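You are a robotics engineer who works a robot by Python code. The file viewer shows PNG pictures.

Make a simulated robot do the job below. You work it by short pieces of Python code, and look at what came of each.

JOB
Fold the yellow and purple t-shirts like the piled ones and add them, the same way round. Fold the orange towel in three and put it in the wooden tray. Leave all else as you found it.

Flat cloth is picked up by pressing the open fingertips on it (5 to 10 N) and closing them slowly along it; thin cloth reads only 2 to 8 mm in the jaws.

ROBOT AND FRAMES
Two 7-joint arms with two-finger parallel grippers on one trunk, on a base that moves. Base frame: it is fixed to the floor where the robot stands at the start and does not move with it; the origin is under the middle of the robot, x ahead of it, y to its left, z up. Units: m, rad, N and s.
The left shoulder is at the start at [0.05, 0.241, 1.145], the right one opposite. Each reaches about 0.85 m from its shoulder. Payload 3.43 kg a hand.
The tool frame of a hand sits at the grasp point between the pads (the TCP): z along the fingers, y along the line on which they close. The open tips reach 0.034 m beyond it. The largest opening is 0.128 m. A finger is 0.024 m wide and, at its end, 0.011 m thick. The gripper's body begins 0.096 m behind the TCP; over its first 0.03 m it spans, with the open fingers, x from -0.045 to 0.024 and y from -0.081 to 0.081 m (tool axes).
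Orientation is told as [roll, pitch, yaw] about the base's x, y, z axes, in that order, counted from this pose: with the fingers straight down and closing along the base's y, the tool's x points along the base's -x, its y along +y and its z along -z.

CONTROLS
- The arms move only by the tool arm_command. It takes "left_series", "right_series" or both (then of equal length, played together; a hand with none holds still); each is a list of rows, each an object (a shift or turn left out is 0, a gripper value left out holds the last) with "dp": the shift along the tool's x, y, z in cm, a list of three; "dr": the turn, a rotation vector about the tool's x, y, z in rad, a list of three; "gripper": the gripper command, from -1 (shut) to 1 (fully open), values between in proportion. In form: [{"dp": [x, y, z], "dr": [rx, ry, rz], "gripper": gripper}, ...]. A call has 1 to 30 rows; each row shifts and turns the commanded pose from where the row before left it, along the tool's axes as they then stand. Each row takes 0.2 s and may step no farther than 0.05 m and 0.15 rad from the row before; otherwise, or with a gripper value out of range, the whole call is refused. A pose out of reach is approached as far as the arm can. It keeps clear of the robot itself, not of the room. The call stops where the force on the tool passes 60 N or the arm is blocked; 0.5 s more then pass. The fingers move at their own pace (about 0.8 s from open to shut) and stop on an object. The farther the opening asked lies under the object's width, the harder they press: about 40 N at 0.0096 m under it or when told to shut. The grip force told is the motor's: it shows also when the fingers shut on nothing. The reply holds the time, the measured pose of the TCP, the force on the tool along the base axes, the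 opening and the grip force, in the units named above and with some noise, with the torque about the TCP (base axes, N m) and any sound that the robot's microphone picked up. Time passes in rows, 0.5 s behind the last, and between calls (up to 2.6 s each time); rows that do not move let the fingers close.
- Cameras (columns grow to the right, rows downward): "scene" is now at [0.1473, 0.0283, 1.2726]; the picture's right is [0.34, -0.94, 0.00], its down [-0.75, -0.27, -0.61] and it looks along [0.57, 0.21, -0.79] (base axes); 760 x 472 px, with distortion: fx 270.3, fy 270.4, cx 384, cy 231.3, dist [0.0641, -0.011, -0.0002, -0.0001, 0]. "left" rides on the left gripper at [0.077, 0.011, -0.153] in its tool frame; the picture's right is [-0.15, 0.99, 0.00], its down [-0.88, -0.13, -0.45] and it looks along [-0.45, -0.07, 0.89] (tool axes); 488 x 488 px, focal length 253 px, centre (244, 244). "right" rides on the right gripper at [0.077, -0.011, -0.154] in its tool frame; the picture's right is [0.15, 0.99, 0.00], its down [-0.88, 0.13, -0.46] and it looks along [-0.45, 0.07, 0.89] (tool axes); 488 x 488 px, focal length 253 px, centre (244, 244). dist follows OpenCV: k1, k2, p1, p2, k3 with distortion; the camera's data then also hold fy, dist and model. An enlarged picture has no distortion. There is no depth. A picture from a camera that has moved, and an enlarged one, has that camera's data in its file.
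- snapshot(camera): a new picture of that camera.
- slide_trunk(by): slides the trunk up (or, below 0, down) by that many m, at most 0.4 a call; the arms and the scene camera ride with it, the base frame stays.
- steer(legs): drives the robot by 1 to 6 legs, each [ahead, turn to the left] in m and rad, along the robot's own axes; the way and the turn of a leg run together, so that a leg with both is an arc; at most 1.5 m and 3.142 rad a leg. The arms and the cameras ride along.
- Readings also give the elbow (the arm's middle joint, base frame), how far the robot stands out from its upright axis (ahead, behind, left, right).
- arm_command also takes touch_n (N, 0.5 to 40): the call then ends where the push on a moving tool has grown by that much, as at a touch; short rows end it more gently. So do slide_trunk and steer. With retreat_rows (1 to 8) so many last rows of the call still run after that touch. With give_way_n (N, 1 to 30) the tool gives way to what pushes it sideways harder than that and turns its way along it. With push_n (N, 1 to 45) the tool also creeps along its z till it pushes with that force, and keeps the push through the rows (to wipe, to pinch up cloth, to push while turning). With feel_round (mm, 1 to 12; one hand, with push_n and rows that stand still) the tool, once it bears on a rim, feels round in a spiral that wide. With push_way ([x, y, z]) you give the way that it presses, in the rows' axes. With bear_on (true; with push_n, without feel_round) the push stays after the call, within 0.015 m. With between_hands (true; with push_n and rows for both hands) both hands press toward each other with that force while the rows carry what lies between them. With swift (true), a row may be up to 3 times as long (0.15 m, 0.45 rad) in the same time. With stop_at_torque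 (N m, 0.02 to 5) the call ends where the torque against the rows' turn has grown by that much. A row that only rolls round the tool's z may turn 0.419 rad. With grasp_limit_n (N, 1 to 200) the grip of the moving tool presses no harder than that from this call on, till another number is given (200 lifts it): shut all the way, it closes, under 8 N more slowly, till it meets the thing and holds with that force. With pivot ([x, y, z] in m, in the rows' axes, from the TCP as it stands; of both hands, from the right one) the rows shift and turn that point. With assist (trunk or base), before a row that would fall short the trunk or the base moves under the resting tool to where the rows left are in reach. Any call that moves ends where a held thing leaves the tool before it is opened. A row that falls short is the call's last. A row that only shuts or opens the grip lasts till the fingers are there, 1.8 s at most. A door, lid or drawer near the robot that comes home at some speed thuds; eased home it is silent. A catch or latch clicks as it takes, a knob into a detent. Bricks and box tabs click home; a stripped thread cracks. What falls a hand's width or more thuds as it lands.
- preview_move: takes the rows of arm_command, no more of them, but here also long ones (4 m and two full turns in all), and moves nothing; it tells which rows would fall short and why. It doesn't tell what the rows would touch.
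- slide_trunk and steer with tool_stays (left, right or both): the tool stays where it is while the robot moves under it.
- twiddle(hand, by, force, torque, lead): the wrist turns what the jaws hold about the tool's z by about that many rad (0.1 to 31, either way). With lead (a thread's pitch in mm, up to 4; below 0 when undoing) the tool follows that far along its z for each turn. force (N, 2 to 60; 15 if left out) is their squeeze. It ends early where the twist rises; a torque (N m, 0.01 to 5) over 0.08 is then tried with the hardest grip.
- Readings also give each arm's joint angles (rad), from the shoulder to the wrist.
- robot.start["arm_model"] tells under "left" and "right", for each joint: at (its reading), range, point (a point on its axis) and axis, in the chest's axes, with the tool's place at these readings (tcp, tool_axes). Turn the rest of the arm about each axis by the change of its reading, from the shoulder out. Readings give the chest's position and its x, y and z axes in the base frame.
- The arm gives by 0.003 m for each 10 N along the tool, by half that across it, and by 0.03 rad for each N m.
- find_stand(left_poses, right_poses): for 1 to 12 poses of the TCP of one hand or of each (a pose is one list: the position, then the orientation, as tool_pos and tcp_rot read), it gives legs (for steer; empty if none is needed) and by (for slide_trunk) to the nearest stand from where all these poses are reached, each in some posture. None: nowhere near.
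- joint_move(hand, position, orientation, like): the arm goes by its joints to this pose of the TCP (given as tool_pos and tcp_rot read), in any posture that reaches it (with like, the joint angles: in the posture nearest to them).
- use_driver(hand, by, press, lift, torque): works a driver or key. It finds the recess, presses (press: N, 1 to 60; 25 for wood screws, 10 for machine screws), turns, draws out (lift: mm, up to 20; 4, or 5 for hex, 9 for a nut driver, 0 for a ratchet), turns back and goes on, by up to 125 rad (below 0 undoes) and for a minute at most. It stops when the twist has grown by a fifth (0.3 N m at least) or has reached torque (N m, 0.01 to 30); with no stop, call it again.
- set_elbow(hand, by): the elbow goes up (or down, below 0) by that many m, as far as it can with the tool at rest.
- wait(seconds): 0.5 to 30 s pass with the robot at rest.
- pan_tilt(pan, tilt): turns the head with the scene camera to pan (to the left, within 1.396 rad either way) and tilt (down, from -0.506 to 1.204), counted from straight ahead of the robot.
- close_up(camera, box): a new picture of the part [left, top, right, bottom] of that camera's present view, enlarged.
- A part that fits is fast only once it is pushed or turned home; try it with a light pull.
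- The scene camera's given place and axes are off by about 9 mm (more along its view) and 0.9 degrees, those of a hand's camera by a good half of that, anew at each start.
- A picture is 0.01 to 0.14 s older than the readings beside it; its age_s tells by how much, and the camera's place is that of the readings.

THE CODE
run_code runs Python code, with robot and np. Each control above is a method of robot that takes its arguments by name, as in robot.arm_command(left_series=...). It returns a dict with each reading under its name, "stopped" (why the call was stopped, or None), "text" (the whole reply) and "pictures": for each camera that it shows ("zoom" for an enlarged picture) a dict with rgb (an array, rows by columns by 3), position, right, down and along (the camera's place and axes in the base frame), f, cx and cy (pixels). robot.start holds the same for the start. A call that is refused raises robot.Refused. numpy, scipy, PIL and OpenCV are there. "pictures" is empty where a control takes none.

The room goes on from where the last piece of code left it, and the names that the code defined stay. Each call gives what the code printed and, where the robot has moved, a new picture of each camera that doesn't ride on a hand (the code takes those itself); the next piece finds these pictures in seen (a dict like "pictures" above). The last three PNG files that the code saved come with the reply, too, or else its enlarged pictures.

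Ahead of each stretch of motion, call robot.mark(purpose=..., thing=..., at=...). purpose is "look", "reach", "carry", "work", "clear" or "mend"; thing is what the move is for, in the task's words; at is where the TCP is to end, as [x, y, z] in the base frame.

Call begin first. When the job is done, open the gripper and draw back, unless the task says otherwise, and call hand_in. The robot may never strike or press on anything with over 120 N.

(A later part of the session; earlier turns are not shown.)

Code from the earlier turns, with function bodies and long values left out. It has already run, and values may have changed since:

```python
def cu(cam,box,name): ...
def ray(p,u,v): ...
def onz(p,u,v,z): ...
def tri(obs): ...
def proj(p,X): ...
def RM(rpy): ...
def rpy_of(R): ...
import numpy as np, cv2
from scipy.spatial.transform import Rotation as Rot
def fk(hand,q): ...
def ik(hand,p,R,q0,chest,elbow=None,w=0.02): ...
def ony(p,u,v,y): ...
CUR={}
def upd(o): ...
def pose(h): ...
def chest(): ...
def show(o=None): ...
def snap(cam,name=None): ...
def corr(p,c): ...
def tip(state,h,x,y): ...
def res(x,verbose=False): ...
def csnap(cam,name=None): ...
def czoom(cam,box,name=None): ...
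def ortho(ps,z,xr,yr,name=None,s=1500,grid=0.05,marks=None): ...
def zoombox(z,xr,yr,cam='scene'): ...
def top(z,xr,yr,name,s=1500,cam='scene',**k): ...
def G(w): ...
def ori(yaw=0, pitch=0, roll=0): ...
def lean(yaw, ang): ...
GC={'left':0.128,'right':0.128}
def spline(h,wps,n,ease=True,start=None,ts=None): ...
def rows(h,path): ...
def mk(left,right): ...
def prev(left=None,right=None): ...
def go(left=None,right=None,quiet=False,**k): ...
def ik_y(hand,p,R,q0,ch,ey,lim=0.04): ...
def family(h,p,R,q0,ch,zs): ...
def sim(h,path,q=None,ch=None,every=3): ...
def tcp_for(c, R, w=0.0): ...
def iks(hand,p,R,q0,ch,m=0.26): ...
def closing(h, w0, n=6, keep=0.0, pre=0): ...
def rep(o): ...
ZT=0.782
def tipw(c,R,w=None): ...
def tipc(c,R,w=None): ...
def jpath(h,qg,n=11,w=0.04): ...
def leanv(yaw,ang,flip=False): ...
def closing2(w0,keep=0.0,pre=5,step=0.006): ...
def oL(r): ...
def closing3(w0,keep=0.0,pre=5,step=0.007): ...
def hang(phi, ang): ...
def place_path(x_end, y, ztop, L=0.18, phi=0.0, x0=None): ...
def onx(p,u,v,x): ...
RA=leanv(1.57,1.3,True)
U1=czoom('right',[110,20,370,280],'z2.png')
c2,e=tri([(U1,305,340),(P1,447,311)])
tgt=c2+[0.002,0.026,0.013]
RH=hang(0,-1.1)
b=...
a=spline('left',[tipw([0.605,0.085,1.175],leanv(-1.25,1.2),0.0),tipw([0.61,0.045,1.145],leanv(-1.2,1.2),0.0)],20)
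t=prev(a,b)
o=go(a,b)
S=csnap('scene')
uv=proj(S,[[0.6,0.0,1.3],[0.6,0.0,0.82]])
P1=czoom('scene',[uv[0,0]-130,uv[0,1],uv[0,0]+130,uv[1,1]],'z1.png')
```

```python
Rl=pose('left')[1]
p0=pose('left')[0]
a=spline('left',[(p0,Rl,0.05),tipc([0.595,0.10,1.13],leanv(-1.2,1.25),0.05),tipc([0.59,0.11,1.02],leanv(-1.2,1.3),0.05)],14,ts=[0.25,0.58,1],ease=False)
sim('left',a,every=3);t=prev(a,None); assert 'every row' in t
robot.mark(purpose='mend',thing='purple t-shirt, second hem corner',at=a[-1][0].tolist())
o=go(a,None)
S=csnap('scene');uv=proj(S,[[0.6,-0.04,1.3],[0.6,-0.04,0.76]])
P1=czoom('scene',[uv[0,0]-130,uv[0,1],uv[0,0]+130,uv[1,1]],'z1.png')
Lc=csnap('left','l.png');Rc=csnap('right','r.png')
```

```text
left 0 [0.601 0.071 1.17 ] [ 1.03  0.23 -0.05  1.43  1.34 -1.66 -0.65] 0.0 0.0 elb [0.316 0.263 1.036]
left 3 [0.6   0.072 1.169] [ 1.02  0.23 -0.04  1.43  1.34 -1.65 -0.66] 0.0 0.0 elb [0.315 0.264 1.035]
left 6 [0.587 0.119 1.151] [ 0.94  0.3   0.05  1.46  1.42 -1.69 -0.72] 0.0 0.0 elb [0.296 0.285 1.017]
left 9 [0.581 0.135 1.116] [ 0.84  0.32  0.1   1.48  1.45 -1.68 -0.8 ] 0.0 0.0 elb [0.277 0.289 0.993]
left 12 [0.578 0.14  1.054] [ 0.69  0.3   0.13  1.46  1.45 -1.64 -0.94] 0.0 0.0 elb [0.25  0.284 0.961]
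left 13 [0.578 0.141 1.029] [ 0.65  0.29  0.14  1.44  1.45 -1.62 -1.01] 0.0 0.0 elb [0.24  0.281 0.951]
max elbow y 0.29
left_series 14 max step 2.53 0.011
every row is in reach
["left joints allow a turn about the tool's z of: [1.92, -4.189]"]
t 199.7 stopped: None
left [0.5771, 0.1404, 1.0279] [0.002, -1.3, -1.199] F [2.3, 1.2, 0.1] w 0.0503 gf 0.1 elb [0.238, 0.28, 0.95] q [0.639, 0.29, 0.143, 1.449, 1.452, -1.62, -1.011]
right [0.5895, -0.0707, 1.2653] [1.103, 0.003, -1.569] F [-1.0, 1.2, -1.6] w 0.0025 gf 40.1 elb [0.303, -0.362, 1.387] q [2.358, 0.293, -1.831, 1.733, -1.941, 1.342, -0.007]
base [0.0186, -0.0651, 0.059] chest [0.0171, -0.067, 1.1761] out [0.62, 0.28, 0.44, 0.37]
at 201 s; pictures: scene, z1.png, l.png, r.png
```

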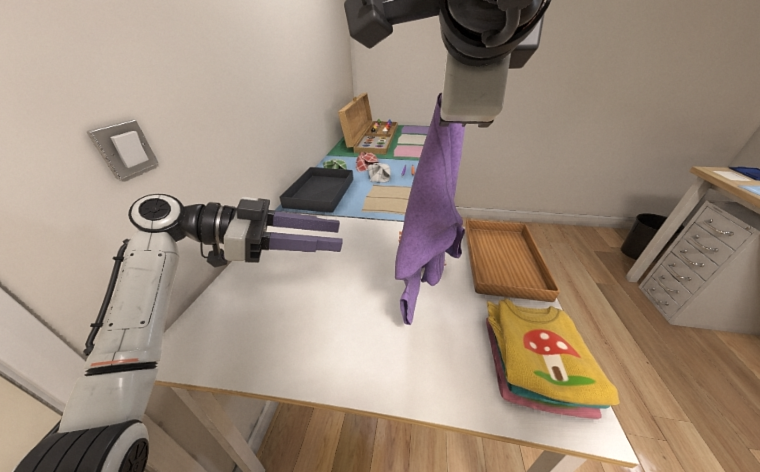

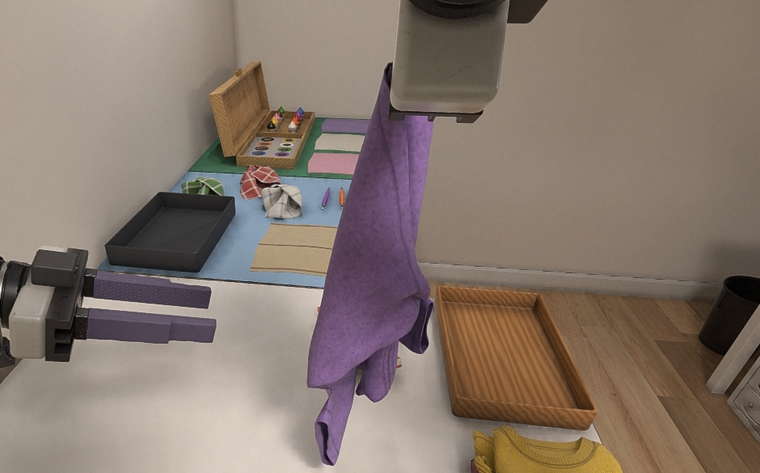

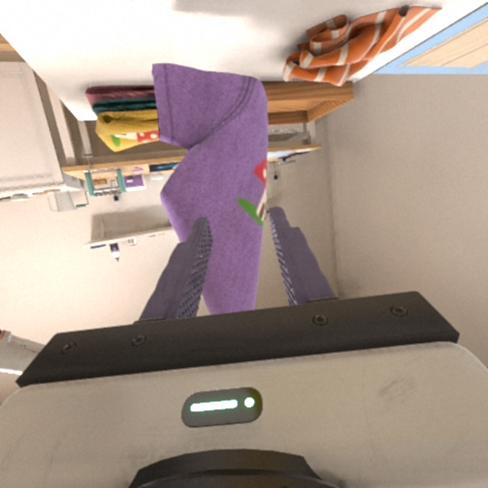

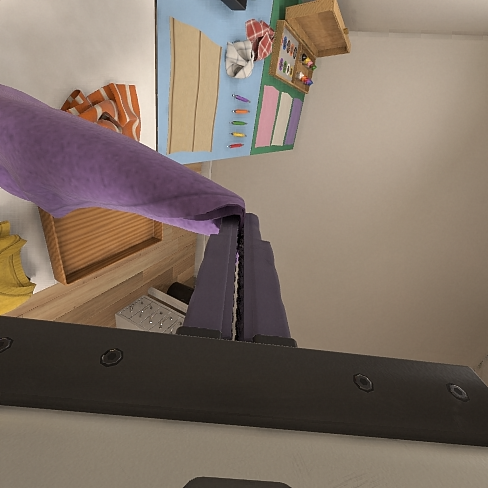

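```python
P3=czoom('scene',[380,170,500,290],'z1.png')
P4=czoom('scene',[400,85,500,185],'z2.png')
U2=czoom('left',[130,100,330,320],'z3.png')
```

```text
at 201 s; pictures: z1.png, z2.png, z3.png
```

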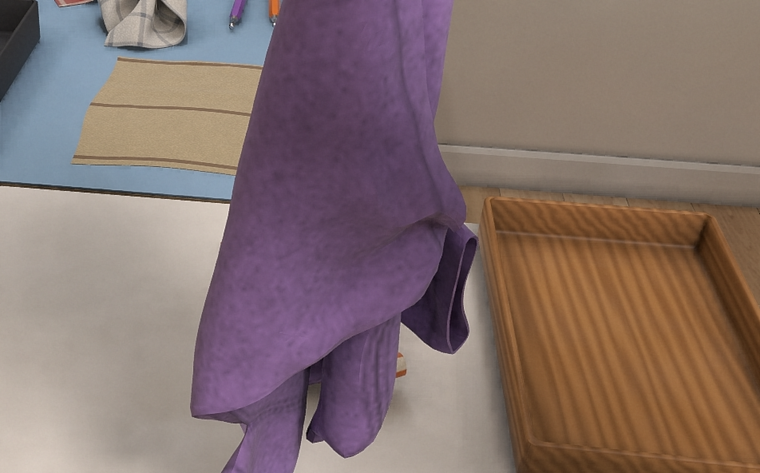

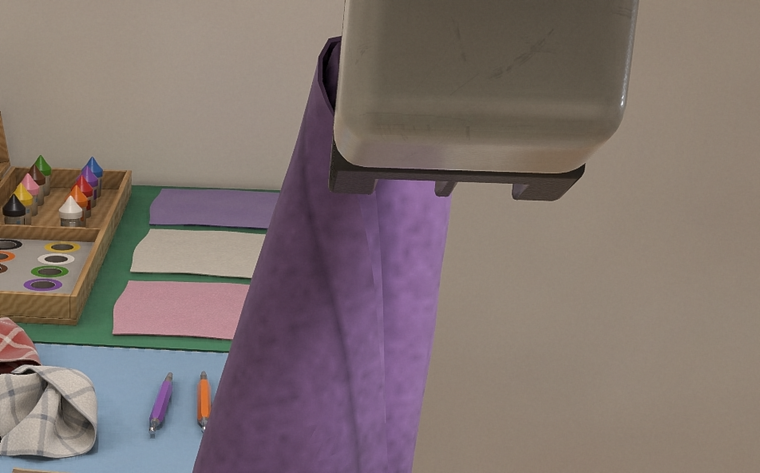

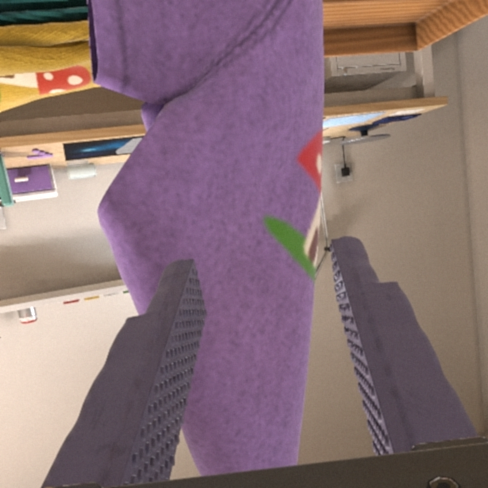

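```python
RH2=leanv(-0.12,1.2,True)
b=spline('right',[tipc([0.63,-0.085,1.26],RH2)],18)
a=spline('left',[tipc([0.50,0.07,1.0],leanv(-0.6,1.3),0.05)],18)
sim('right',b,every=0);sim('left',a,every=4);t=prev(a,b)
```

```text
right 17 [ 0.599 -0.081  1.272] [ 2.17  0.27 -1.66  1.72 -2.19  1.6   1.58] 0.0 0.0 elb [ 0.337 -0.352  1.347]
max elbow y -0.352
left 0 [0.574 0.139 1.027] [ 0.61  0.29  0.15  1.49  1.44 -1.61 -0.99] 0.0 0.0 elb [0.233 0.278 0.945]
left 4 [0.553 0.128 1.024] [ 0.47  0.25  0.18  1.73  1.36 -1.52 -0.86] 0.0 0.0 elb [0.2   0.267 0.918]
left 8 [0.525 0.114 1.018] [ 0.3   0.19  0.19  2.    1.21 -1.42 -0.71] 0.0 0.0 elb [0.155 0.246 0.891]
left 12 [0.497 0.101 1.013] [ 0.14  0.1   0.17  2.23  1.   -1.35 -0.59] 0.0 0.0 elb [0.111 0.216 0.874]
left 16 [0.476 0.09  1.01 ] [ 0.01  0.02  0.12  2.38  0.81 -1.3  -0.52] 0.0 0.0 elb [0.075 0.187 0.867]
left 17 [0.473 0.088 1.009] [-0.01  0.01  0.1   2.4   0.77 -1.29 -0.51] 0.0 0.0 elb [0.069 0.182 0.866]
max elbow y 0.278
left_series 18 max step 0.82 0.041
right_series 18 max step 0.11 0.112
every row is in reach
at 201 s; pictures: scene
```

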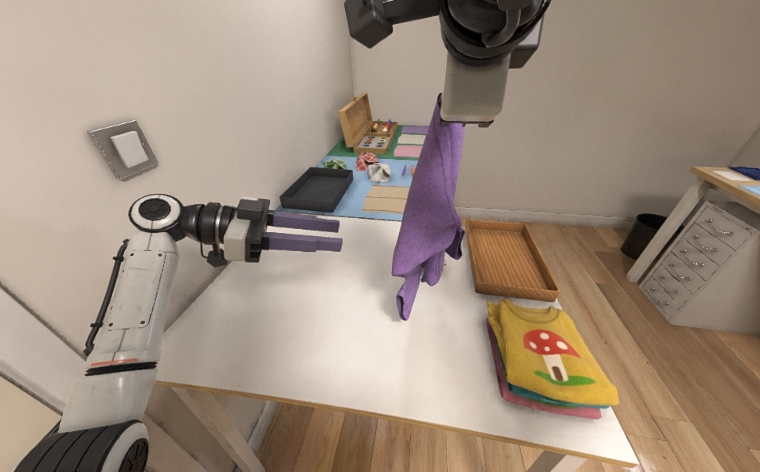

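```python
robot.mark(purpose='work',thing='purple t-shirt, bring second hem corner round',at=b[-1][0].tolist())
o=go(None,b)
S=csnap('scene');uv=proj(S,[[0.6,-0.06,1.3],[0.6,-0.06,0.76]])
P1=czoom('scene',[uv[0,0]-130,uv[0,1],uv[0,0]+130,uv[1,1]],'z1.png')
Lc=csnap('left','l.png')
```

```text
["right joints allow a turn about the tool's z of: [1.92, -4.712]"]
t 205.2 stopped: None
left [0.5775, 0.1403, 1.0282] [-0.002, -1.299, -1.196] F [2.1, 1.3, -0.3] w 0.0503 gf 0.1 elb [0.238, 0.28, 0.951] q [0.639, 0.29, 0.141, 1.447, 1.45, -1.62, -1.012]
right [0.5987, -0.0815, 1.2718] [0.003, 1.197, 3.021] F [-0.6, 1.0, -2.4] w 0.0025 gf 39.6 elb [0.337, -0.352, 1.349] q [2.176, 0.267, -1.665, 1.714, -2.182, 1.599, 1.587]
base [0.0186, -0.0651, 0.059] chest [0.017, -0.0673, 1.1774] out [0.62, 0.28, 0.44, 0.36]
at 206 s; pictures: scene, z1.png, l.png
```

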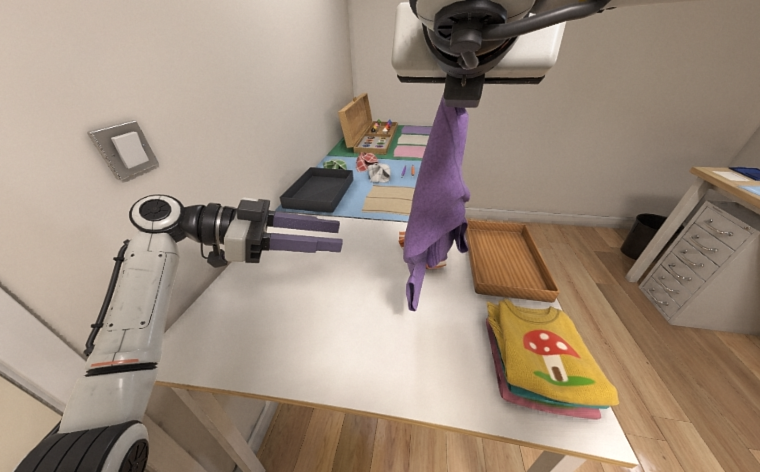

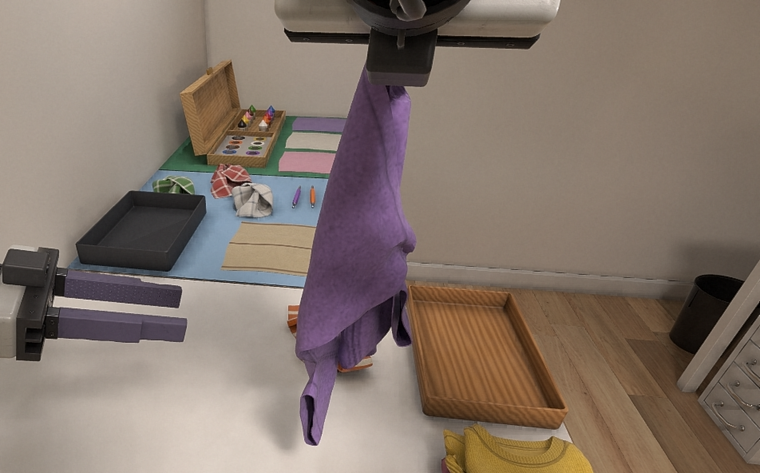

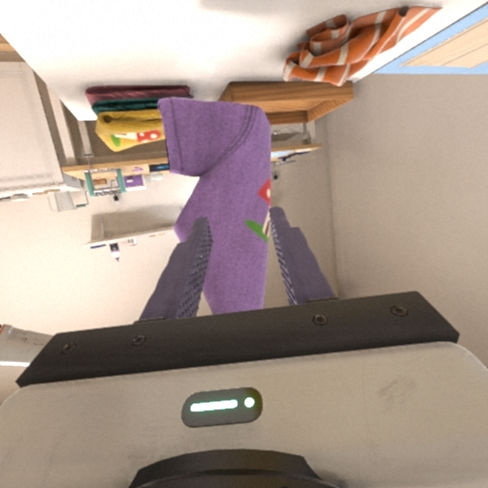

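```python
P3=czoom('scene',[400,150,510,260],'z1.png')
P4=czoom('scene',[415,85,505,175],'z2.png')
g=pose('right')[0]+pose('right')[1][:,2]*0.034
o_,d_=ray(P1,414,247)
for t in np.arange(0.40,0.62,0.02):
    X=o_+d_*t; print(X.round(3),round(np.linalg.norm(X-g),3),proj(Lc,X).round(0))
print('left-edge bend',tri([(P1,296,348),(Lc,174,228)]))
print('cuff',tri([(P1,312,446),(Lc,160,99)]),tri([(P1,308,395),(Lc,171,171)]))
```

```text
[ 0.541 -0.104  1.141] 0.149 [[182. 294.]]
[ 0.558 -0.107  1.132] 0.148 [[191. 286.]]
[ 0.576 -0.11   1.122] 0.149 [[200. 278.]]
[ 0.593 -0.114  1.113] 0.153 [[209. 270.]]
[ 0.611 -0.117  1.104] 0.16 [[217. 262.]]
[ 0.628 -0.12   1.095] 0.168 [[225. 255.]]
[ 0.646 -0.124  1.086] 0.178 [[233. 247.]]
[ 0.663 -0.127  1.077] 0.19 [[241. 240.]]
[ 0.68  -0.13   1.067] 0.203 [[248. 233.]]
[ 0.698 -0.134  1.058] 0.218 [[255. 227.]]
[ 0.715 -0.137  1.049] 0.233 [[262. 220.]]
left-edge bend (array([ 0.5445, -0.0151,  1.0229]), [np.float64(0.00029905261567092533), np.float64(0.0002990526156710687)])
cuff (array([ 0.5593, -0.0383,  0.8654]), [np.float64(0.0005062084737826672), np.float64(0.0005062084737824912)]) (array([ 0.5549, -0.0295,  0.9523]), [np.float64(0.000570058711639625), np.float64(0.0005700587116395645)])
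at 206 s; pictures: z1.png, z2.png
```

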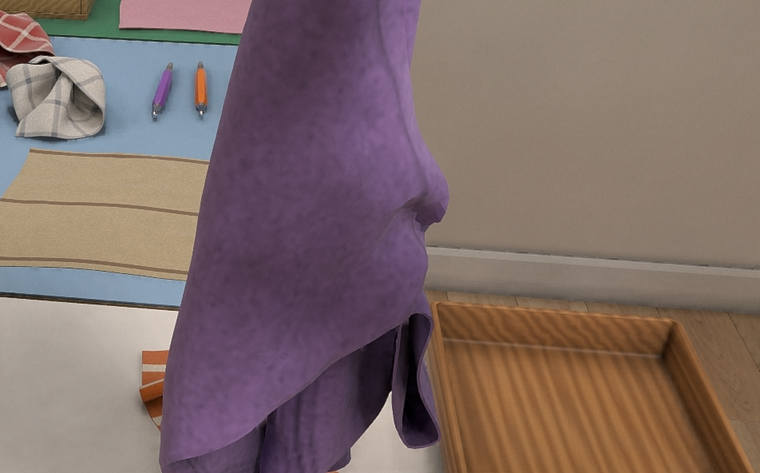

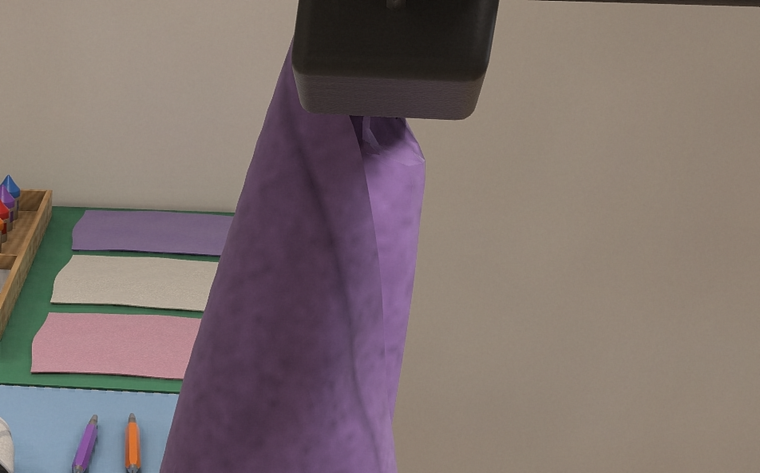

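```python
cu_=np.array([0.5593,-0.0383,0.8654])
RC=leanv(-0.12,1.05)
a=spline('left',[tipc([0.50,0.04,0.94],leanv(-0.6,1.15),0.045),tipc(cu_+[-0.035,0.004,0.03],RC,0.04)],15)
sim('left',a,every=3);t=prev(a,None); assert 'every row' in t
robot.mark(purpose='reach',thing='purple t-shirt, left cuff',at=(cu_+[-0.008,0,0.03]).tolist())
o=go(a,None)
U2=czoom('left',[130,60,350,280],'z2.png')
S=csnap('scene');P3=czoom('scene',[350,230,480,340],'z1.png')
```

```text
left 0 [0.565 0.135 1.022] [ 0.57  0.28  0.15  1.56  1.42 -1.59 -0.96] 0.0 0.0 elb [0.222 0.276 0.938]
left 3 [0.516 0.111 0.996] [ 0.29  0.21  0.17  1.96  1.23 -1.47 -0.75] 0.0 0.0 elb [0.152 0.251 0.893]
left 6 [0.478 0.074 0.965] [ 0.03  0.06  0.06  2.28  0.81 -1.34 -0.56] 0.0 0.0 elb [0.079 0.197 0.869]
left 9 [0.475 0.031 0.939] [-0.13 -0.19 -0.2   2.34  0.21 -1.21 -0.41] 0.0 0.0 elb [0.035 0.114 0.874]
left 12 [ 0.485 -0.011  0.92 ] [-0.23 -0.4  -0.41  2.22 -0.31 -1.04 -0.21] 0.0 0.0 elb [0.014 0.045 0.898]
left 14 [ 0.495 -0.031  0.912] [-0.18 -0.4  -0.51  2.11 -0.54 -1.04  0.03] 0.0 0.0 elb [0.027 0.045 0.897]
max elbow y 0.276
left_series 15 max step 2.19 0.092
every row is in reach
["left joints allow a turn about the tool's z of: [5.76, 0.0]"]
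t 211.9 stopped: None
left [0.495, -0.0309, 0.9125] [-0.005, -1.052, -0.115] F [0.1, 1.7, -0.2] w 0.0413 gf 0.1 elb [0.114, 0.179, 0.872] q [0.157, 0.04, -0.792, 2.112, -0.445, -1.312, 0.578]
right [0.5986, -0.0806, 1.2718] [0.005, 1.195, 3.023] F [-0.4, -0.5, -0.1] w 0.0025 gf 40.4 elb [0.337, -0.351, 1.348] q [2.176, 0.265, -1.663, 1.71, -2.178, 1.6, 1.585]
base [0.0186, -0.0651, 0.059] chest [0.017, -0.0671, 1.1765] out [0.62, 0.28, 0.31, 0.36]
at 212 s; pictures: scene, z2.png, z1.png
```

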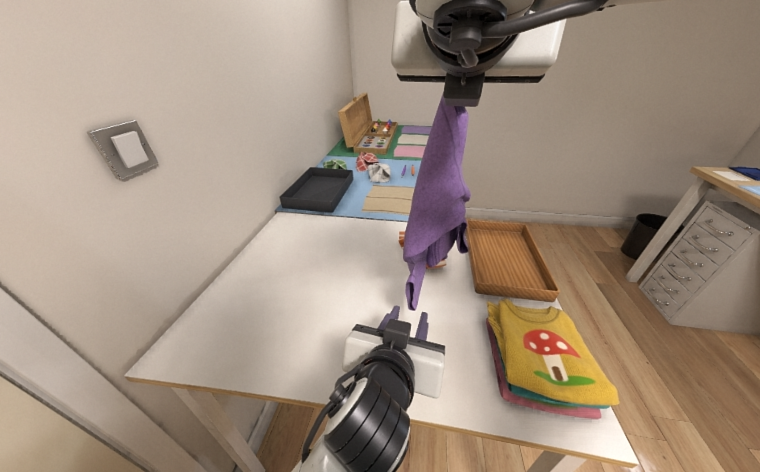

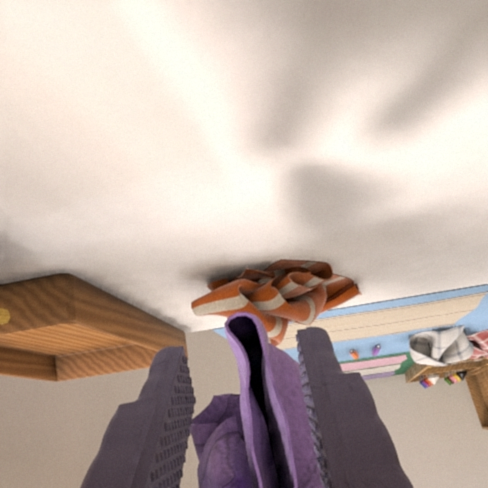

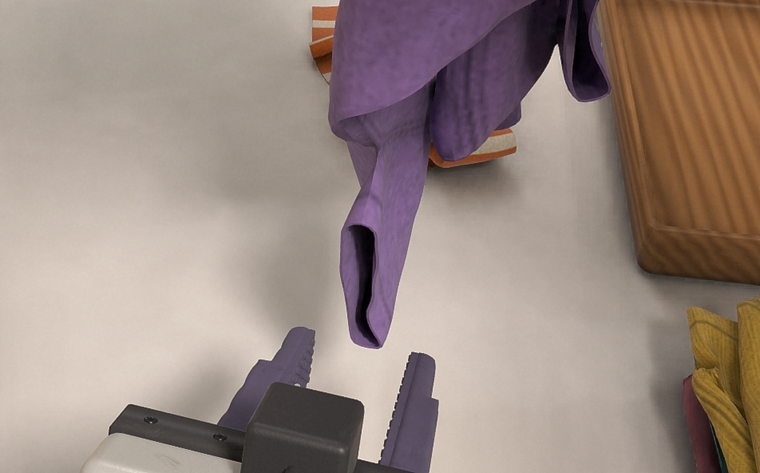

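```python
cu_,e=tri([(U2,243,313),(P3,372,347)]);print(cu_,e)
tgt=cu_+[0.018,0.001,0.014]
a=spline('left',[tipc(tgt,RC,0.038)],6)
a+= [(a[-1][0]+[0.0005,0,0],RC,0.016),(a[-1][0]+[0.001,0,0],RC,0.0),(a[-1][0]+[0.001,0,0],RC,0.0)]
t=prev(a,None); assert 'every row' in t
robot.mark(purpose='reach',thing='purple t-shirt, left cuff',at=a[-1][0].tolist())
o=go(a,None)
U2=czoom('left',[130,100,350,320],'z2.png')
RLs=ori(-1.2,-0.85,0.25); RRs=ori(-np.pi+0.1,-0.6,0.75)
a=spline('left',[tipc([0.64,0.12,1.0],leanv(-0.1,1.05)),tipc([0.72,0.33,1.13],ori(-1.0,-1.0,0.3))],24)
b=spline('right',[tipc([0.53,-0.04,1.22],ori(-np.pi,-1.0,0.35)),tipc([0.40,0.06,1.13],ori(-np.pi+0.1,-0.45,0.95))],24)
def tips(x): return x[0]+x[1][:,2]*0.034
print([round(float(np.linalg.norm(tips(x)-tips(y))),3) for x,y in zip(a,b)])
q=sim('left',a,every=4);q2=sim('right',b,every=6);t=prev(a,b)
```

```text
[ 0.557  -0.0384  0.8679] [np.float64(0.0008130340107344906), np.float64(0.0008130340107344795)]
left_series 9 max step 1.07 0.001
every row is in reach
["left joints allow a turn about the tool's z of: [5.585, -0.175]"]
t 220.1 stopped: None
left [0.5465, -0.0335, 0.8986] [-0.005, -1.052, -0.115] F [0.2, 0.3, 0.0] w 0.0025 gf 39.8 elb [0.144, 0.172, 0.88] q [0.253, 0.009, -0.73, 1.929, -0.377, -1.211, 0.578]
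right [0.5987, -0.0808, 1.2718] [0.005, 1.195, 3.021] F [-0.4, -0.6, -0.1] w 0.0025 gf 40.1 elb [0.337, -0.351, 1.348] q [2.176, 0.265, -1.663, 1.71, -2.178, 1.6, 1.585]
base [0.0186, -0.0651, 0.059] chest [0.0171, -0.0671, 1.1764] out [0.62, 0.28, 0.3, 0.36]
[0.374, 0.362, 0.35, 0.337, 0.325, 0.314, 0.305, 0.298, 0.295, 0.294, 0.297, 0.302, 0.309, 0.318, 0.328, 0.34, 0.351, 0.363, 0.375, 0.386, 0.396, 0.405, 0.412, 0.419]
left 0 [ 0.551 -0.023  0.907] [ 0.27  0.02 -0.71  1.95 -0.34 -1.23  0.56] 0.0 0.0 elb [0.149 0.177 0.881]
left 4 [0.575 0.037 0.953] [ 0.37  0.11 -0.56  2.03 -0.13 -1.32  0.45] 0.0 0.0 elb [0.178 0.208 0.894]
left 8 [0.606 0.112 1.009] [ 0.52  0.21 -0.38  2.03  0.11 -1.4   0.33] 0.0 0.0 elb [0.214 0.245 0.921]
left 12 [0.636 0.185 1.06 ] [ 0.74  0.37 -0.35  1.91  0.29 -1.51  0.05] 0.0 0.0 elb [0.256 0.296 0.975]
left 16 [0.663 0.251 1.104] [ 0.94  0.5  -0.41  1.75  0.38 -1.52 -0.28] 0.0 0.0 elb [0.276 0.333 1.028]
left 20 [0.683 0.299 1.134] [ 1.07  0.58 -0.49  1.62  0.4  -1.47 -0.57] 0.0 0.0 elb [0.282 0.353 1.065]
left 23 [0.692 0.322 1.147] [ 1.12  0.61 -0.53  1.56  0.4  -1.43 -0.71] 0.0 0.0 elb [0.282 0.361 1.079]
max elbow y 0.361
right 0 [ 0.592 -0.079  1.27 ] [ 2.18  0.28 -1.65  1.74 -2.17  1.6   1.59] 0.0 0.0 elb [ 0.336 -0.355  1.348]
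right 6 [ 0.533 -0.062  1.251] [ 2.14  0.42 -1.52  1.97 -2.07  1.52  1.69] 0.0 0.0 elb [ 0.334 -0.396  1.334]
right 12 [ 0.466 -0.031  1.216] [ 2.02  0.54 -1.38  2.18 -1.97  1.34  1.81] 0.0 0.0 elb [ 0.338 -0.43   1.3  ]
right 18 [0.413 0.008 1.174] [ 1.84  0.58 -1.33  2.29 -1.98  1.1   1.91] 0.0 0.0 elb [ 0.35  -0.443  1.252]
right 23 [0.387 0.033 1.147] [ 1.7   0.59 -1.34  2.32 -2.05  0.95  1.94] 0.0 0.0 elb [ 0.358 -0.443  1.215]
max elbow y -0.355
left_series 24 max step 2.48 0.095
right_series 24 max step 1.4 0.062
every row is in reach
at 220 s; pictures: scene, z2.png
```

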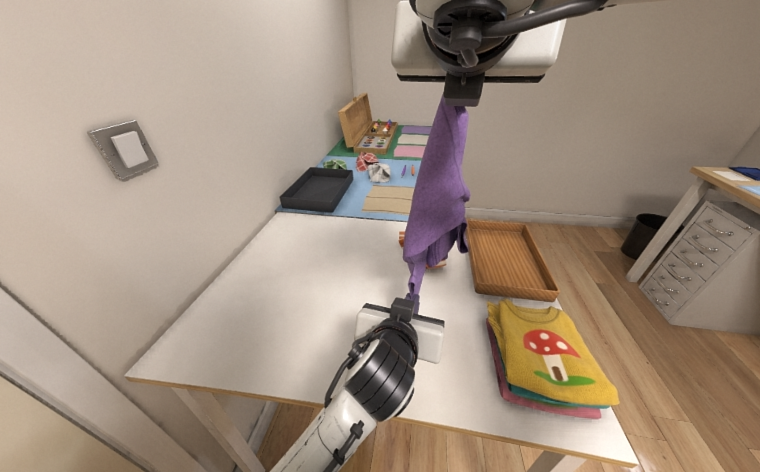

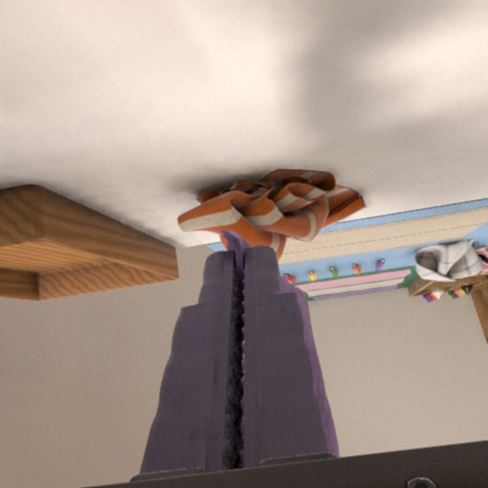

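```python
a=spline('left',[tipc([0.63,0.13,1.0],leanv(-0.05,1.05)),tipc([0.705,0.35,1.13],ori(-0.8,-0.85,0.55))],26)
b=spline('right',[tipc([0.52,-0.03,1.22],ori(-np.pi,-1.0,0.35)),tipc([0.375,0.09,1.13],ori(-np.pi+0.1,-0.35,1.0))],26)
print([round(float(np.linalg.norm(tips(x)-tips(y))),3) for x,y in zip(a,b)][-4:])
q=sim('left',a,every=5);q2=sim('right',b,every=0);t=prev(a,b); assert 'every row' in t
robot.mark(purpose='work',thing='purple t-shirt, spread it out',at=a[-1][0].tolist())
o=go(a,b)
Lc=csnap('left','l.png');Rc=csnap('right','r.png')
```

```text
[0.4, 0.408, 0.414, 0.42]
left 0 [ 0.55  -0.023  0.906] [ 0.27  0.02 -0.71  1.95 -0.35 -1.23  0.56] 0.0 0.0 elb [0.148 0.177 0.881]
left 5 [0.573 0.052 0.961] [ 0.37  0.12 -0.54  2.06 -0.13 -1.35  0.44] 0.0 0.0 elb [0.178 0.212 0.895]
left 10 [0.604 0.142 1.024] [ 0.55  0.24 -0.34  2.04  0.12 -1.48  0.3 ] 0.0 0.0 elb [0.223 0.255 0.929]
left 15 [0.636 0.227 1.081] [ 0.86  0.4  -0.39  1.85  0.24 -1.66 -0.04] 0.0 0.0 elb [0.276 0.305 1.003]
left 20 [0.663 0.295 1.124] [ 1.08  0.49 -0.51  1.64  0.24 -1.68 -0.37] 0.0 0.0 elb [0.296 0.331 1.062]
left 25 [0.681 0.334 1.148] [ 1.2   0.53 -0.62  1.5   0.2  -1.63 -0.58] 0.0 0.0 elb [0.302 0.34  1.092]
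max elbow y 0.34
right 25 [0.365 0.062 1.147] [ 1.66  0.5  -1.31  2.29 -2.03  0.93  1.98] 0.0 0.0 elb [ 0.37  -0.419  1.206]
max elbow y -0.355
left_series 26 max step 2.33 0.089
right_series 26 max step 1.43 0.062
every row is in reach
["left joints allow a turn about the tool's z of: [2.793, -4.363]", "right joints allow a turn about the tool's z of: [1.745, -6.283]"]
t 225.9 stopped: None
left [0.6811, 0.3334, 1.1492] [1.005, -0.166, -0.89] F [0.2, -0.6, -0.3] w 0.0025 gf 40.1 elb [0.303, 0.339, 1.092] q [1.204, 0.529, -0.62, 1.497, 0.201, -1.637, -0.585]
right [0.3651, 0.0616, 1.1458] [-1.018, 0.38, 3.033] F [-0.4, 1.1, -1.5] w 0.0025 gf 40.3 elb [0.368, -0.421, 1.209] q [1.679, 0.508, -1.33, 2.29, -2.028, 0.906, 1.977]
base [0.0186, -0.0651, 0.059] chest [0.0172, -0.067, 1.1745] out [0.72, 0.28, 0.46, 0.44]
at 226 s; pictures: scene, l.png, r.png
```

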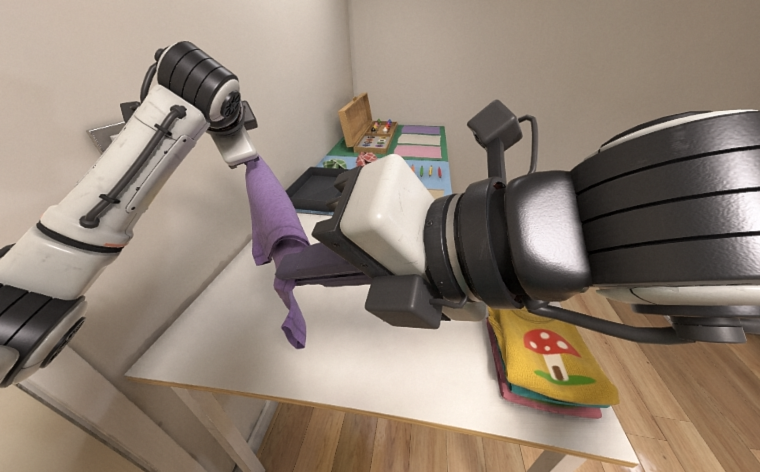

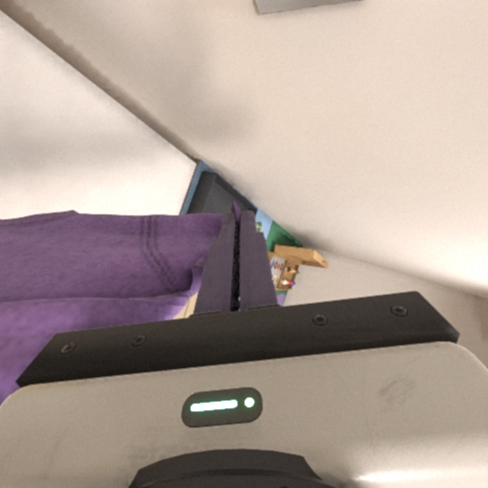

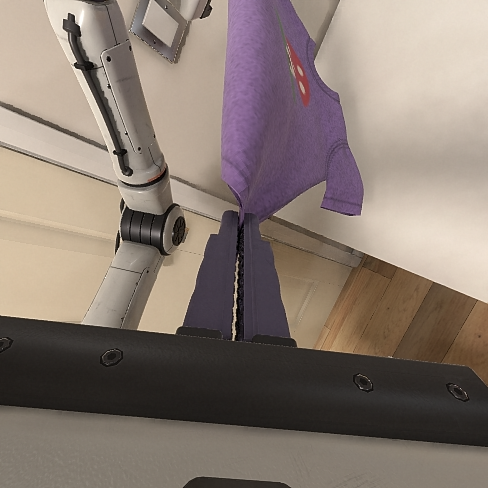

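```python
P3=czoom('scene',[225,150,345,355],'z1.png')
U1=czoom('right',[200,0,420,230],'z2.png')
```

```text
at 227 s; pictures: z1.png, z2.png
```

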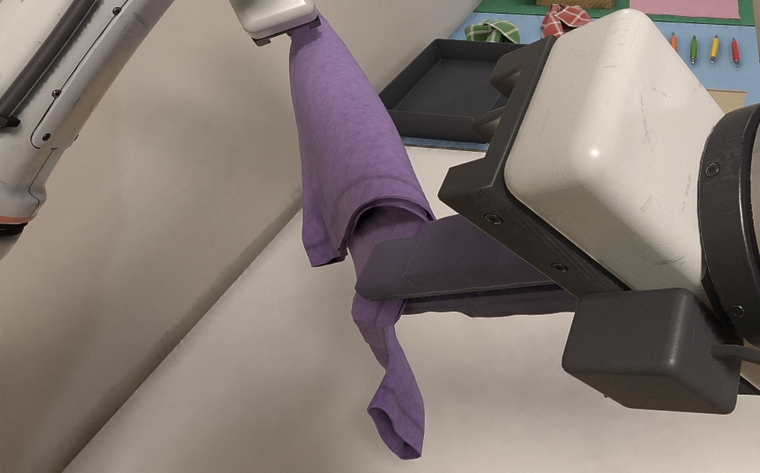

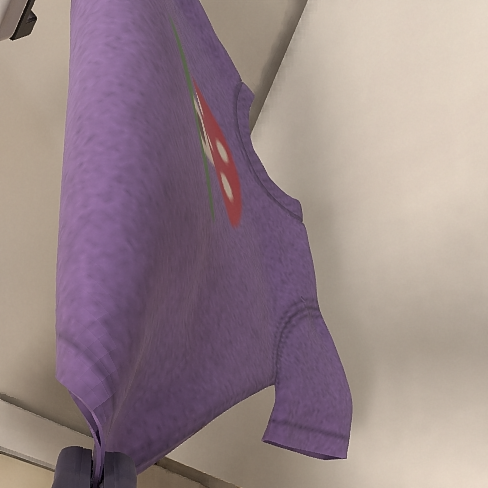

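```python
print(tri([(U1,347,459),(P3,420,458)]),tri([(U1,262,441),(P3,368,410)]))
m=np.array([0.62,-0.785,0]); fR=np.array([0.472,-0.062,0.0]); fL=np.array([0.818,0.208,0.0])
print('span',np.linalg.norm(fR-fL))
prof=[(0.255,0.275),(0.235,0.245),(0.19,0.205),(0.13,0.148),(0.07,0.085),(0.02,0.04),(0.0,0.024)]
OLs=[ori(-0.9,-0.82,0.55),ori(-1.0,-0.8,0.55),ori(-1.15,-0.78,0.55),ori(-1.35,-0.75,0.5),ori(-1.55,-0.75,0.45),ori(-1.7,-0.8,0.4),ori(-1.75,-0.85,0.38)]
ORs=[ori(-np.pi+0.1,-0.3,1.0),ori(-np.pi+0.1,-0.3,1.0),ori(-np.pi+0.1,-0.3,0.98),ori(-np.pi+0.05,-0.28,0.95),ori(-np.pi,-0.25,0.9),ori(-np.pi,-0.2,0.82),ori(-np.pi,-0.15,0.75)]
ts=np.array([0.2,0.3,0.44,0.62,0.8,0.93,1.0])
a=spline('left',[tipc(fL-m*d+[0,0,0.78+h],R) for (d,h),R in zip(prof,OLs)],30,ts=ts)
b=spline('right',[tipc(fR-m*d+[0,0,0.78+h],R) for (d,h),R in zip(prof,ORs)],30,ts=ts)
q=sim('left',a,every=4);q2=sim('right',b,every=4);t=prev(a,b)
```

```text
(array([0.4466, 0.1521, 0.8629]), [np.float64(0.00010620687460488024), np.float64(0.00010620687460493777)]) (array([0.4297, 0.1679, 0.9452]), [np.float64(8.414647213646465e-05), np.float64(8.414647213641974e-05)])
span 0.43888039372931664
left 0 [0.673 0.344 1.141] [ 1.17  0.57 -0.61  1.54  0.22 -1.63 -0.59] 0.0 0.0 elb [0.295 0.349 1.085]
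left 4 [0.643 0.383 1.101] [ 1.02  0.71 -0.56  1.67  0.28 -1.58 -0.62] 0.0 0.0 elb [0.254 0.385 1.063]
left 8 [0.642 0.385 1.056] [ 0.94  0.74 -0.59  1.67  0.27 -1.52 -0.66] 0.0 0.0 elb [0.24  0.39  1.049]
left 12 [0.673 0.347 1.011] [ 0.98  0.63 -0.73  1.53  0.2  -1.47 -0.74] 0.0 0.0 elb [0.263 0.362 1.042]
left 16 [0.707 0.305 0.961] [ 1.01  0.49 -0.83  1.32  0.17 -1.38 -0.84] 0.0 0.0 elb [0.288 0.326 1.038]
left 20 [0.74  0.265 0.907] [ 1.04  0.35 -0.92  1.07  0.15 -1.22 -0.94] 0.0 0.0 elb [0.308 0.284 1.036]
left 24 [0.771 0.226 0.858] [ 1.08  0.18 -0.99  0.73  0.12 -1.   -1.  ] 0.0 0.0 elb [0.326 0.232 1.039]
left 28 [0.79  0.2   0.828] [ 1.12  0.02 -1.03  0.4   0.08 -0.76 -1.01] 0.0 0.0 elb [0.336 0.184 1.049]
left 29 [0.793 0.197 0.824] [ 1.13 -0.01 -1.04  0.33  0.07 -0.71 -1.  ] 0.0 0.0 elb [0.337 0.174 1.052]
max elbow y 0.394
right 0 [0.355 0.07  1.138] [ 1.67  0.47 -1.34  2.3  -2.08  0.93  2.03] 0.0 0.0 elb [ 0.373 -0.409  1.206]
right 4 [0.315 0.103 1.099] [ 1.59  0.3  -1.41  2.34 -2.31  1.02  2.21] 0.0 0.0 elb [ 0.388 -0.359  1.182]
right 8 [0.311 0.103 1.054] [ 1.48  0.31 -1.51  2.35 -2.46  1.    2.23] 0.0 0.0 elb [ 0.387 -0.36   1.148]
right 12 [0.341 0.065 1.009] [ 1.4   0.49 -1.6   2.36 -2.52  0.84  2.13] 0.0 0.0 elb [ 0.368 -0.416  1.127]
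right 16 [0.376 0.022 0.959] [ 1.36  0.67 -1.7   2.29 -2.51  0.63  2.  ] 0.0 0.0 elb [ 0.342 -0.466  1.118]
right 20 [ 0.409 -0.018  0.905] [ 1.37  0.77 -1.84  2.17 -2.41  0.42  1.86] 0.0 0.0 elb [ 0.325 -0.491  1.123]
right 24 [ 0.441 -0.057  0.857] [ 1.54  0.74 -2.12  2.   -2.18  0.2   1.69] 0.0 0.0 elb [ 0.333 -0.487  1.157]
right 28 [ 0.464 -0.082  0.832] [ 1.61  0.69 -2.22  1.87 -1.47  0.19  1.03] 0.0 0.0 elb [ 0.342 -0.475  1.172]
right 29 [ 0.467 -0.085  0.829] [ 1.59  0.7  -2.19  1.85 -1.41  0.24  0.97] 0.0 0.0 elb [ 0.341 -0.476  1.167]
max elbow y -0.348
left_series 30 max step 1.89 0.046
right_series 30 max step 1.91 0.03
every row is in reach
at 227 s; pictures: scene
```

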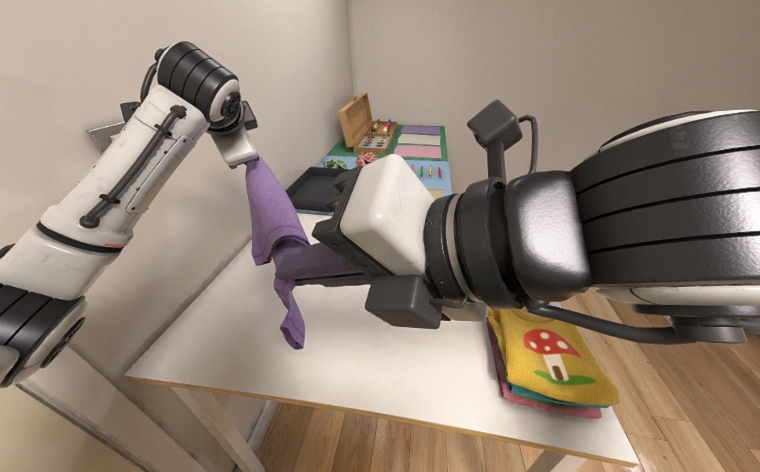

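```python
robot.mark(purpose='work',thing='purple t-shirt, lay it flat',at=[0.79,0.2,0.825])
o=upd(robot.set_elbow(hand='left',by=-0.065)); rep(o)
ORs=[ori(-np.pi+0.1,-0.3,1.0),ori(-np.pi+0.1,-0.3,0.98),ori(-np.pi+0.1,-0.25,0.9),ori(-np.pi+0.05,-0.2,0.8),ori(-np.pi,-0.15,0.68),ori(-np.pi,-0.1,0.56),ori(-np.pi,-0.05,0.48)]
OLs=[ori(-0.85,-0.82,0.55),ori(-0.88,-0.8,0.55),ori(-1.0,-0.78,0.55),ori(-1.25,-0.78,0.5),ori(-1.5,-0.8,0.45),ori(-1.7,-0.85,0.4),ori(-1.75,-0.9,0.38)]
prof=[(0.245,0.272),(0.228,0.242),(0.185,0.203),(0.127,0.147),(0.068,0.085),(0.02,0.04),(0.0,0.024)]
a=spline('left',[tipc(fL-m*d+[0,0,0.78+h],R) for (d,h),R in zip(prof,OLs)],30,ts=ts)
b=spline('right',[tipc(fR-m*d+[0,0,0.78+h],R) for (d,h),R in zip(prof,ORs)],30,ts=ts)
q=sim('left',a,every=4);q2=sim('right',b,every=9);t=prev(a,b)
```

```text
t 228.6 stopped: None
left [0.6807, 0.3333, 1.1489] [1.005, -0.164, -0.888] F [1.4, 0.9, -0.5] w 0.0025 gf 40.1 elb [0.323, 0.244, 1.041] q [1.049, 0.171, -0.134, 1.501, -0.248, -1.627, -0.979]
right [0.3653, 0.062, 1.1461] [-1.018, 0.382, 3.033] F [-1.0, 0.2, -1.6] w 0.0025 gf 39.7 elb [0.368, -0.421, 1.21] q [1.674, 0.508, -1.333, 2.292, -2.037, 0.904, 1.979]
base [0.0186, -0.0651, 0.059] chest [0.0171, -0.0669, 1.1767] out [0.72, 0.28, 0.39, 0.44]
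left 0 [0.674 0.342 1.141] [ 1.02  0.19 -0.12  1.53 -0.23 -1.63 -0.99] 0.0 0.0 elb [0.318 0.25  1.033]
left 4 [0.648 0.376 1.099] [ 0.87  0.26 -0.06  1.65 -0.17 -1.6  -1.04] 0.0 0.0 elb [0.288 0.271 0.998]
left 8 [0.647 0.379 1.053] [ 0.77  0.27 -0.06  1.65 -0.17 -1.54 -1.04] 0.0 0.0 elb [0.269 0.273 0.976]
left 12 [0.676 0.343 1.009] [ 0.77  0.22 -0.16  1.52 -0.23 -1.46 -1.03] 0.0 0.0 elb [0.273 0.256 0.973]
left 16 [0.709 0.302 0.959] [ 0.79  0.18 -0.28  1.33 -0.24 -1.33 -1.1 ] 0.0 0.0 elb [0.28  0.242 0.976]
left 20 [0.74  0.263 0.906] [ 0.83  0.13 -0.38  1.09 -0.26 -1.17 -1.16] 0.0 0.0 elb [0.29  0.224 0.983]
left 24 [0.77  0.225 0.856] [ 0.91  0.05 -0.47  0.78 -0.29 -0.94 -1.19] 0.0 0.0 elb [0.306 0.199 1.   ]
left 28 [0.789 0.201 0.827] [ 0.99 -0.03 -0.53  0.48 -0.37 -0.73 -1.12] 0.0 0.0 elb [0.321 0.174 1.022]
left 29 [0.792 0.197 0.823] [ 1.01 -0.05 -0.54  0.42 -0.39 -0.68 -1.09] 0.0 0.0 elb [0.324 0.17  1.027]
max elbow y 0.276
right 0 [0.356 0.069 1.138] [ 1.66  0.47 -1.35  2.31 -2.09  0.92  2.03] 0.0 0.0 elb [ 0.373 -0.41   1.206]
right 9 [0.322 0.09  1.041] [ 1.45  0.37 -1.53  2.36 -2.47  0.96  2.18] 0.0 0.0 elb [ 0.382 -0.378  1.142]
right 18 [0.396 0.003 0.936] [ 1.48  0.64 -1.75  2.18 -2.09  0.68  1.76] 0.0 0.0 elb [ 0.351 -0.457  1.149]
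right 27 [ 0.463 -0.071  0.842] [ 1.47  0.64 -1.87  1.83 -1.66  0.72  1.25] 0.0 0.0 elb [ 0.351 -0.457  1.144]
right 29 [ 0.47  -0.078  0.834] [ 1.47  0.61 -1.87  1.77 -1.6   0.77  1.19] 0.0 0.0 elb [ 0.355 -0.45   1.144]
max elbow y -0.36
left_series 30 max step 1.85 0.055
right_series 30 max step 1.82 0.034
every row is in reach
at 229 s; pictures: scene
```

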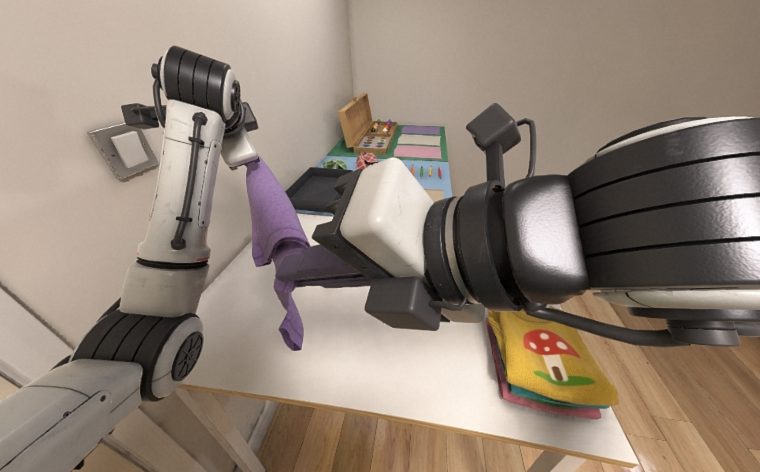

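```python
robot.mark(purpose='work',thing='purple t-shirt, lay it flat',at=a[-1][0].tolist())
o=go(a,b)
robot.mark(purpose='look',thing='purple t-shirt on the table',at=CUR['left_tool_pos'])
o=upd(robot.pan_tilt(pan=0.1,tilt=0.98))
top(ZT,(0.33,0.93),(-0.2,0.45),'o1.png',s=1300,grid=0.025)
Lc=csnap('left','l.png');Rc=csnap('right','r.png')
```

```text
["left joints allow a turn about the tool's z of: [2.094, -4.363]", "right joints allow a turn about the tool's z of: [1.745, -4.189]"]
t 235.7 stopped: None
left [0.7921, 0.1959, 0.8234] [0.888, 0.468, -1.522] F [0.6, -0.1, -0.7] w 0.0025 gf 40.8 elb [0.325, 0.169, 1.029] q [1.016, -0.049, -0.541, 0.415, -0.387, -0.686, -1.086]
right [0.4692, -0.0782, 0.8345] [-0.483, 0.051, 3.128] F [-1.5, 0.7, -1.4] w 0.0025 gf 40.0 elb [0.355, -0.45, 1.148] q [1.487, 0.611, -1.894, 1.78, -1.59, 0.749, 1.194]
base [0.0186, -0.0651, 0.059] chest [0.017, -0.0672, 1.1767] out [0.82, 0.28, 0.3, 0.47]
at 237 s; pictures: scene, o1.png, l.png, r.png
```

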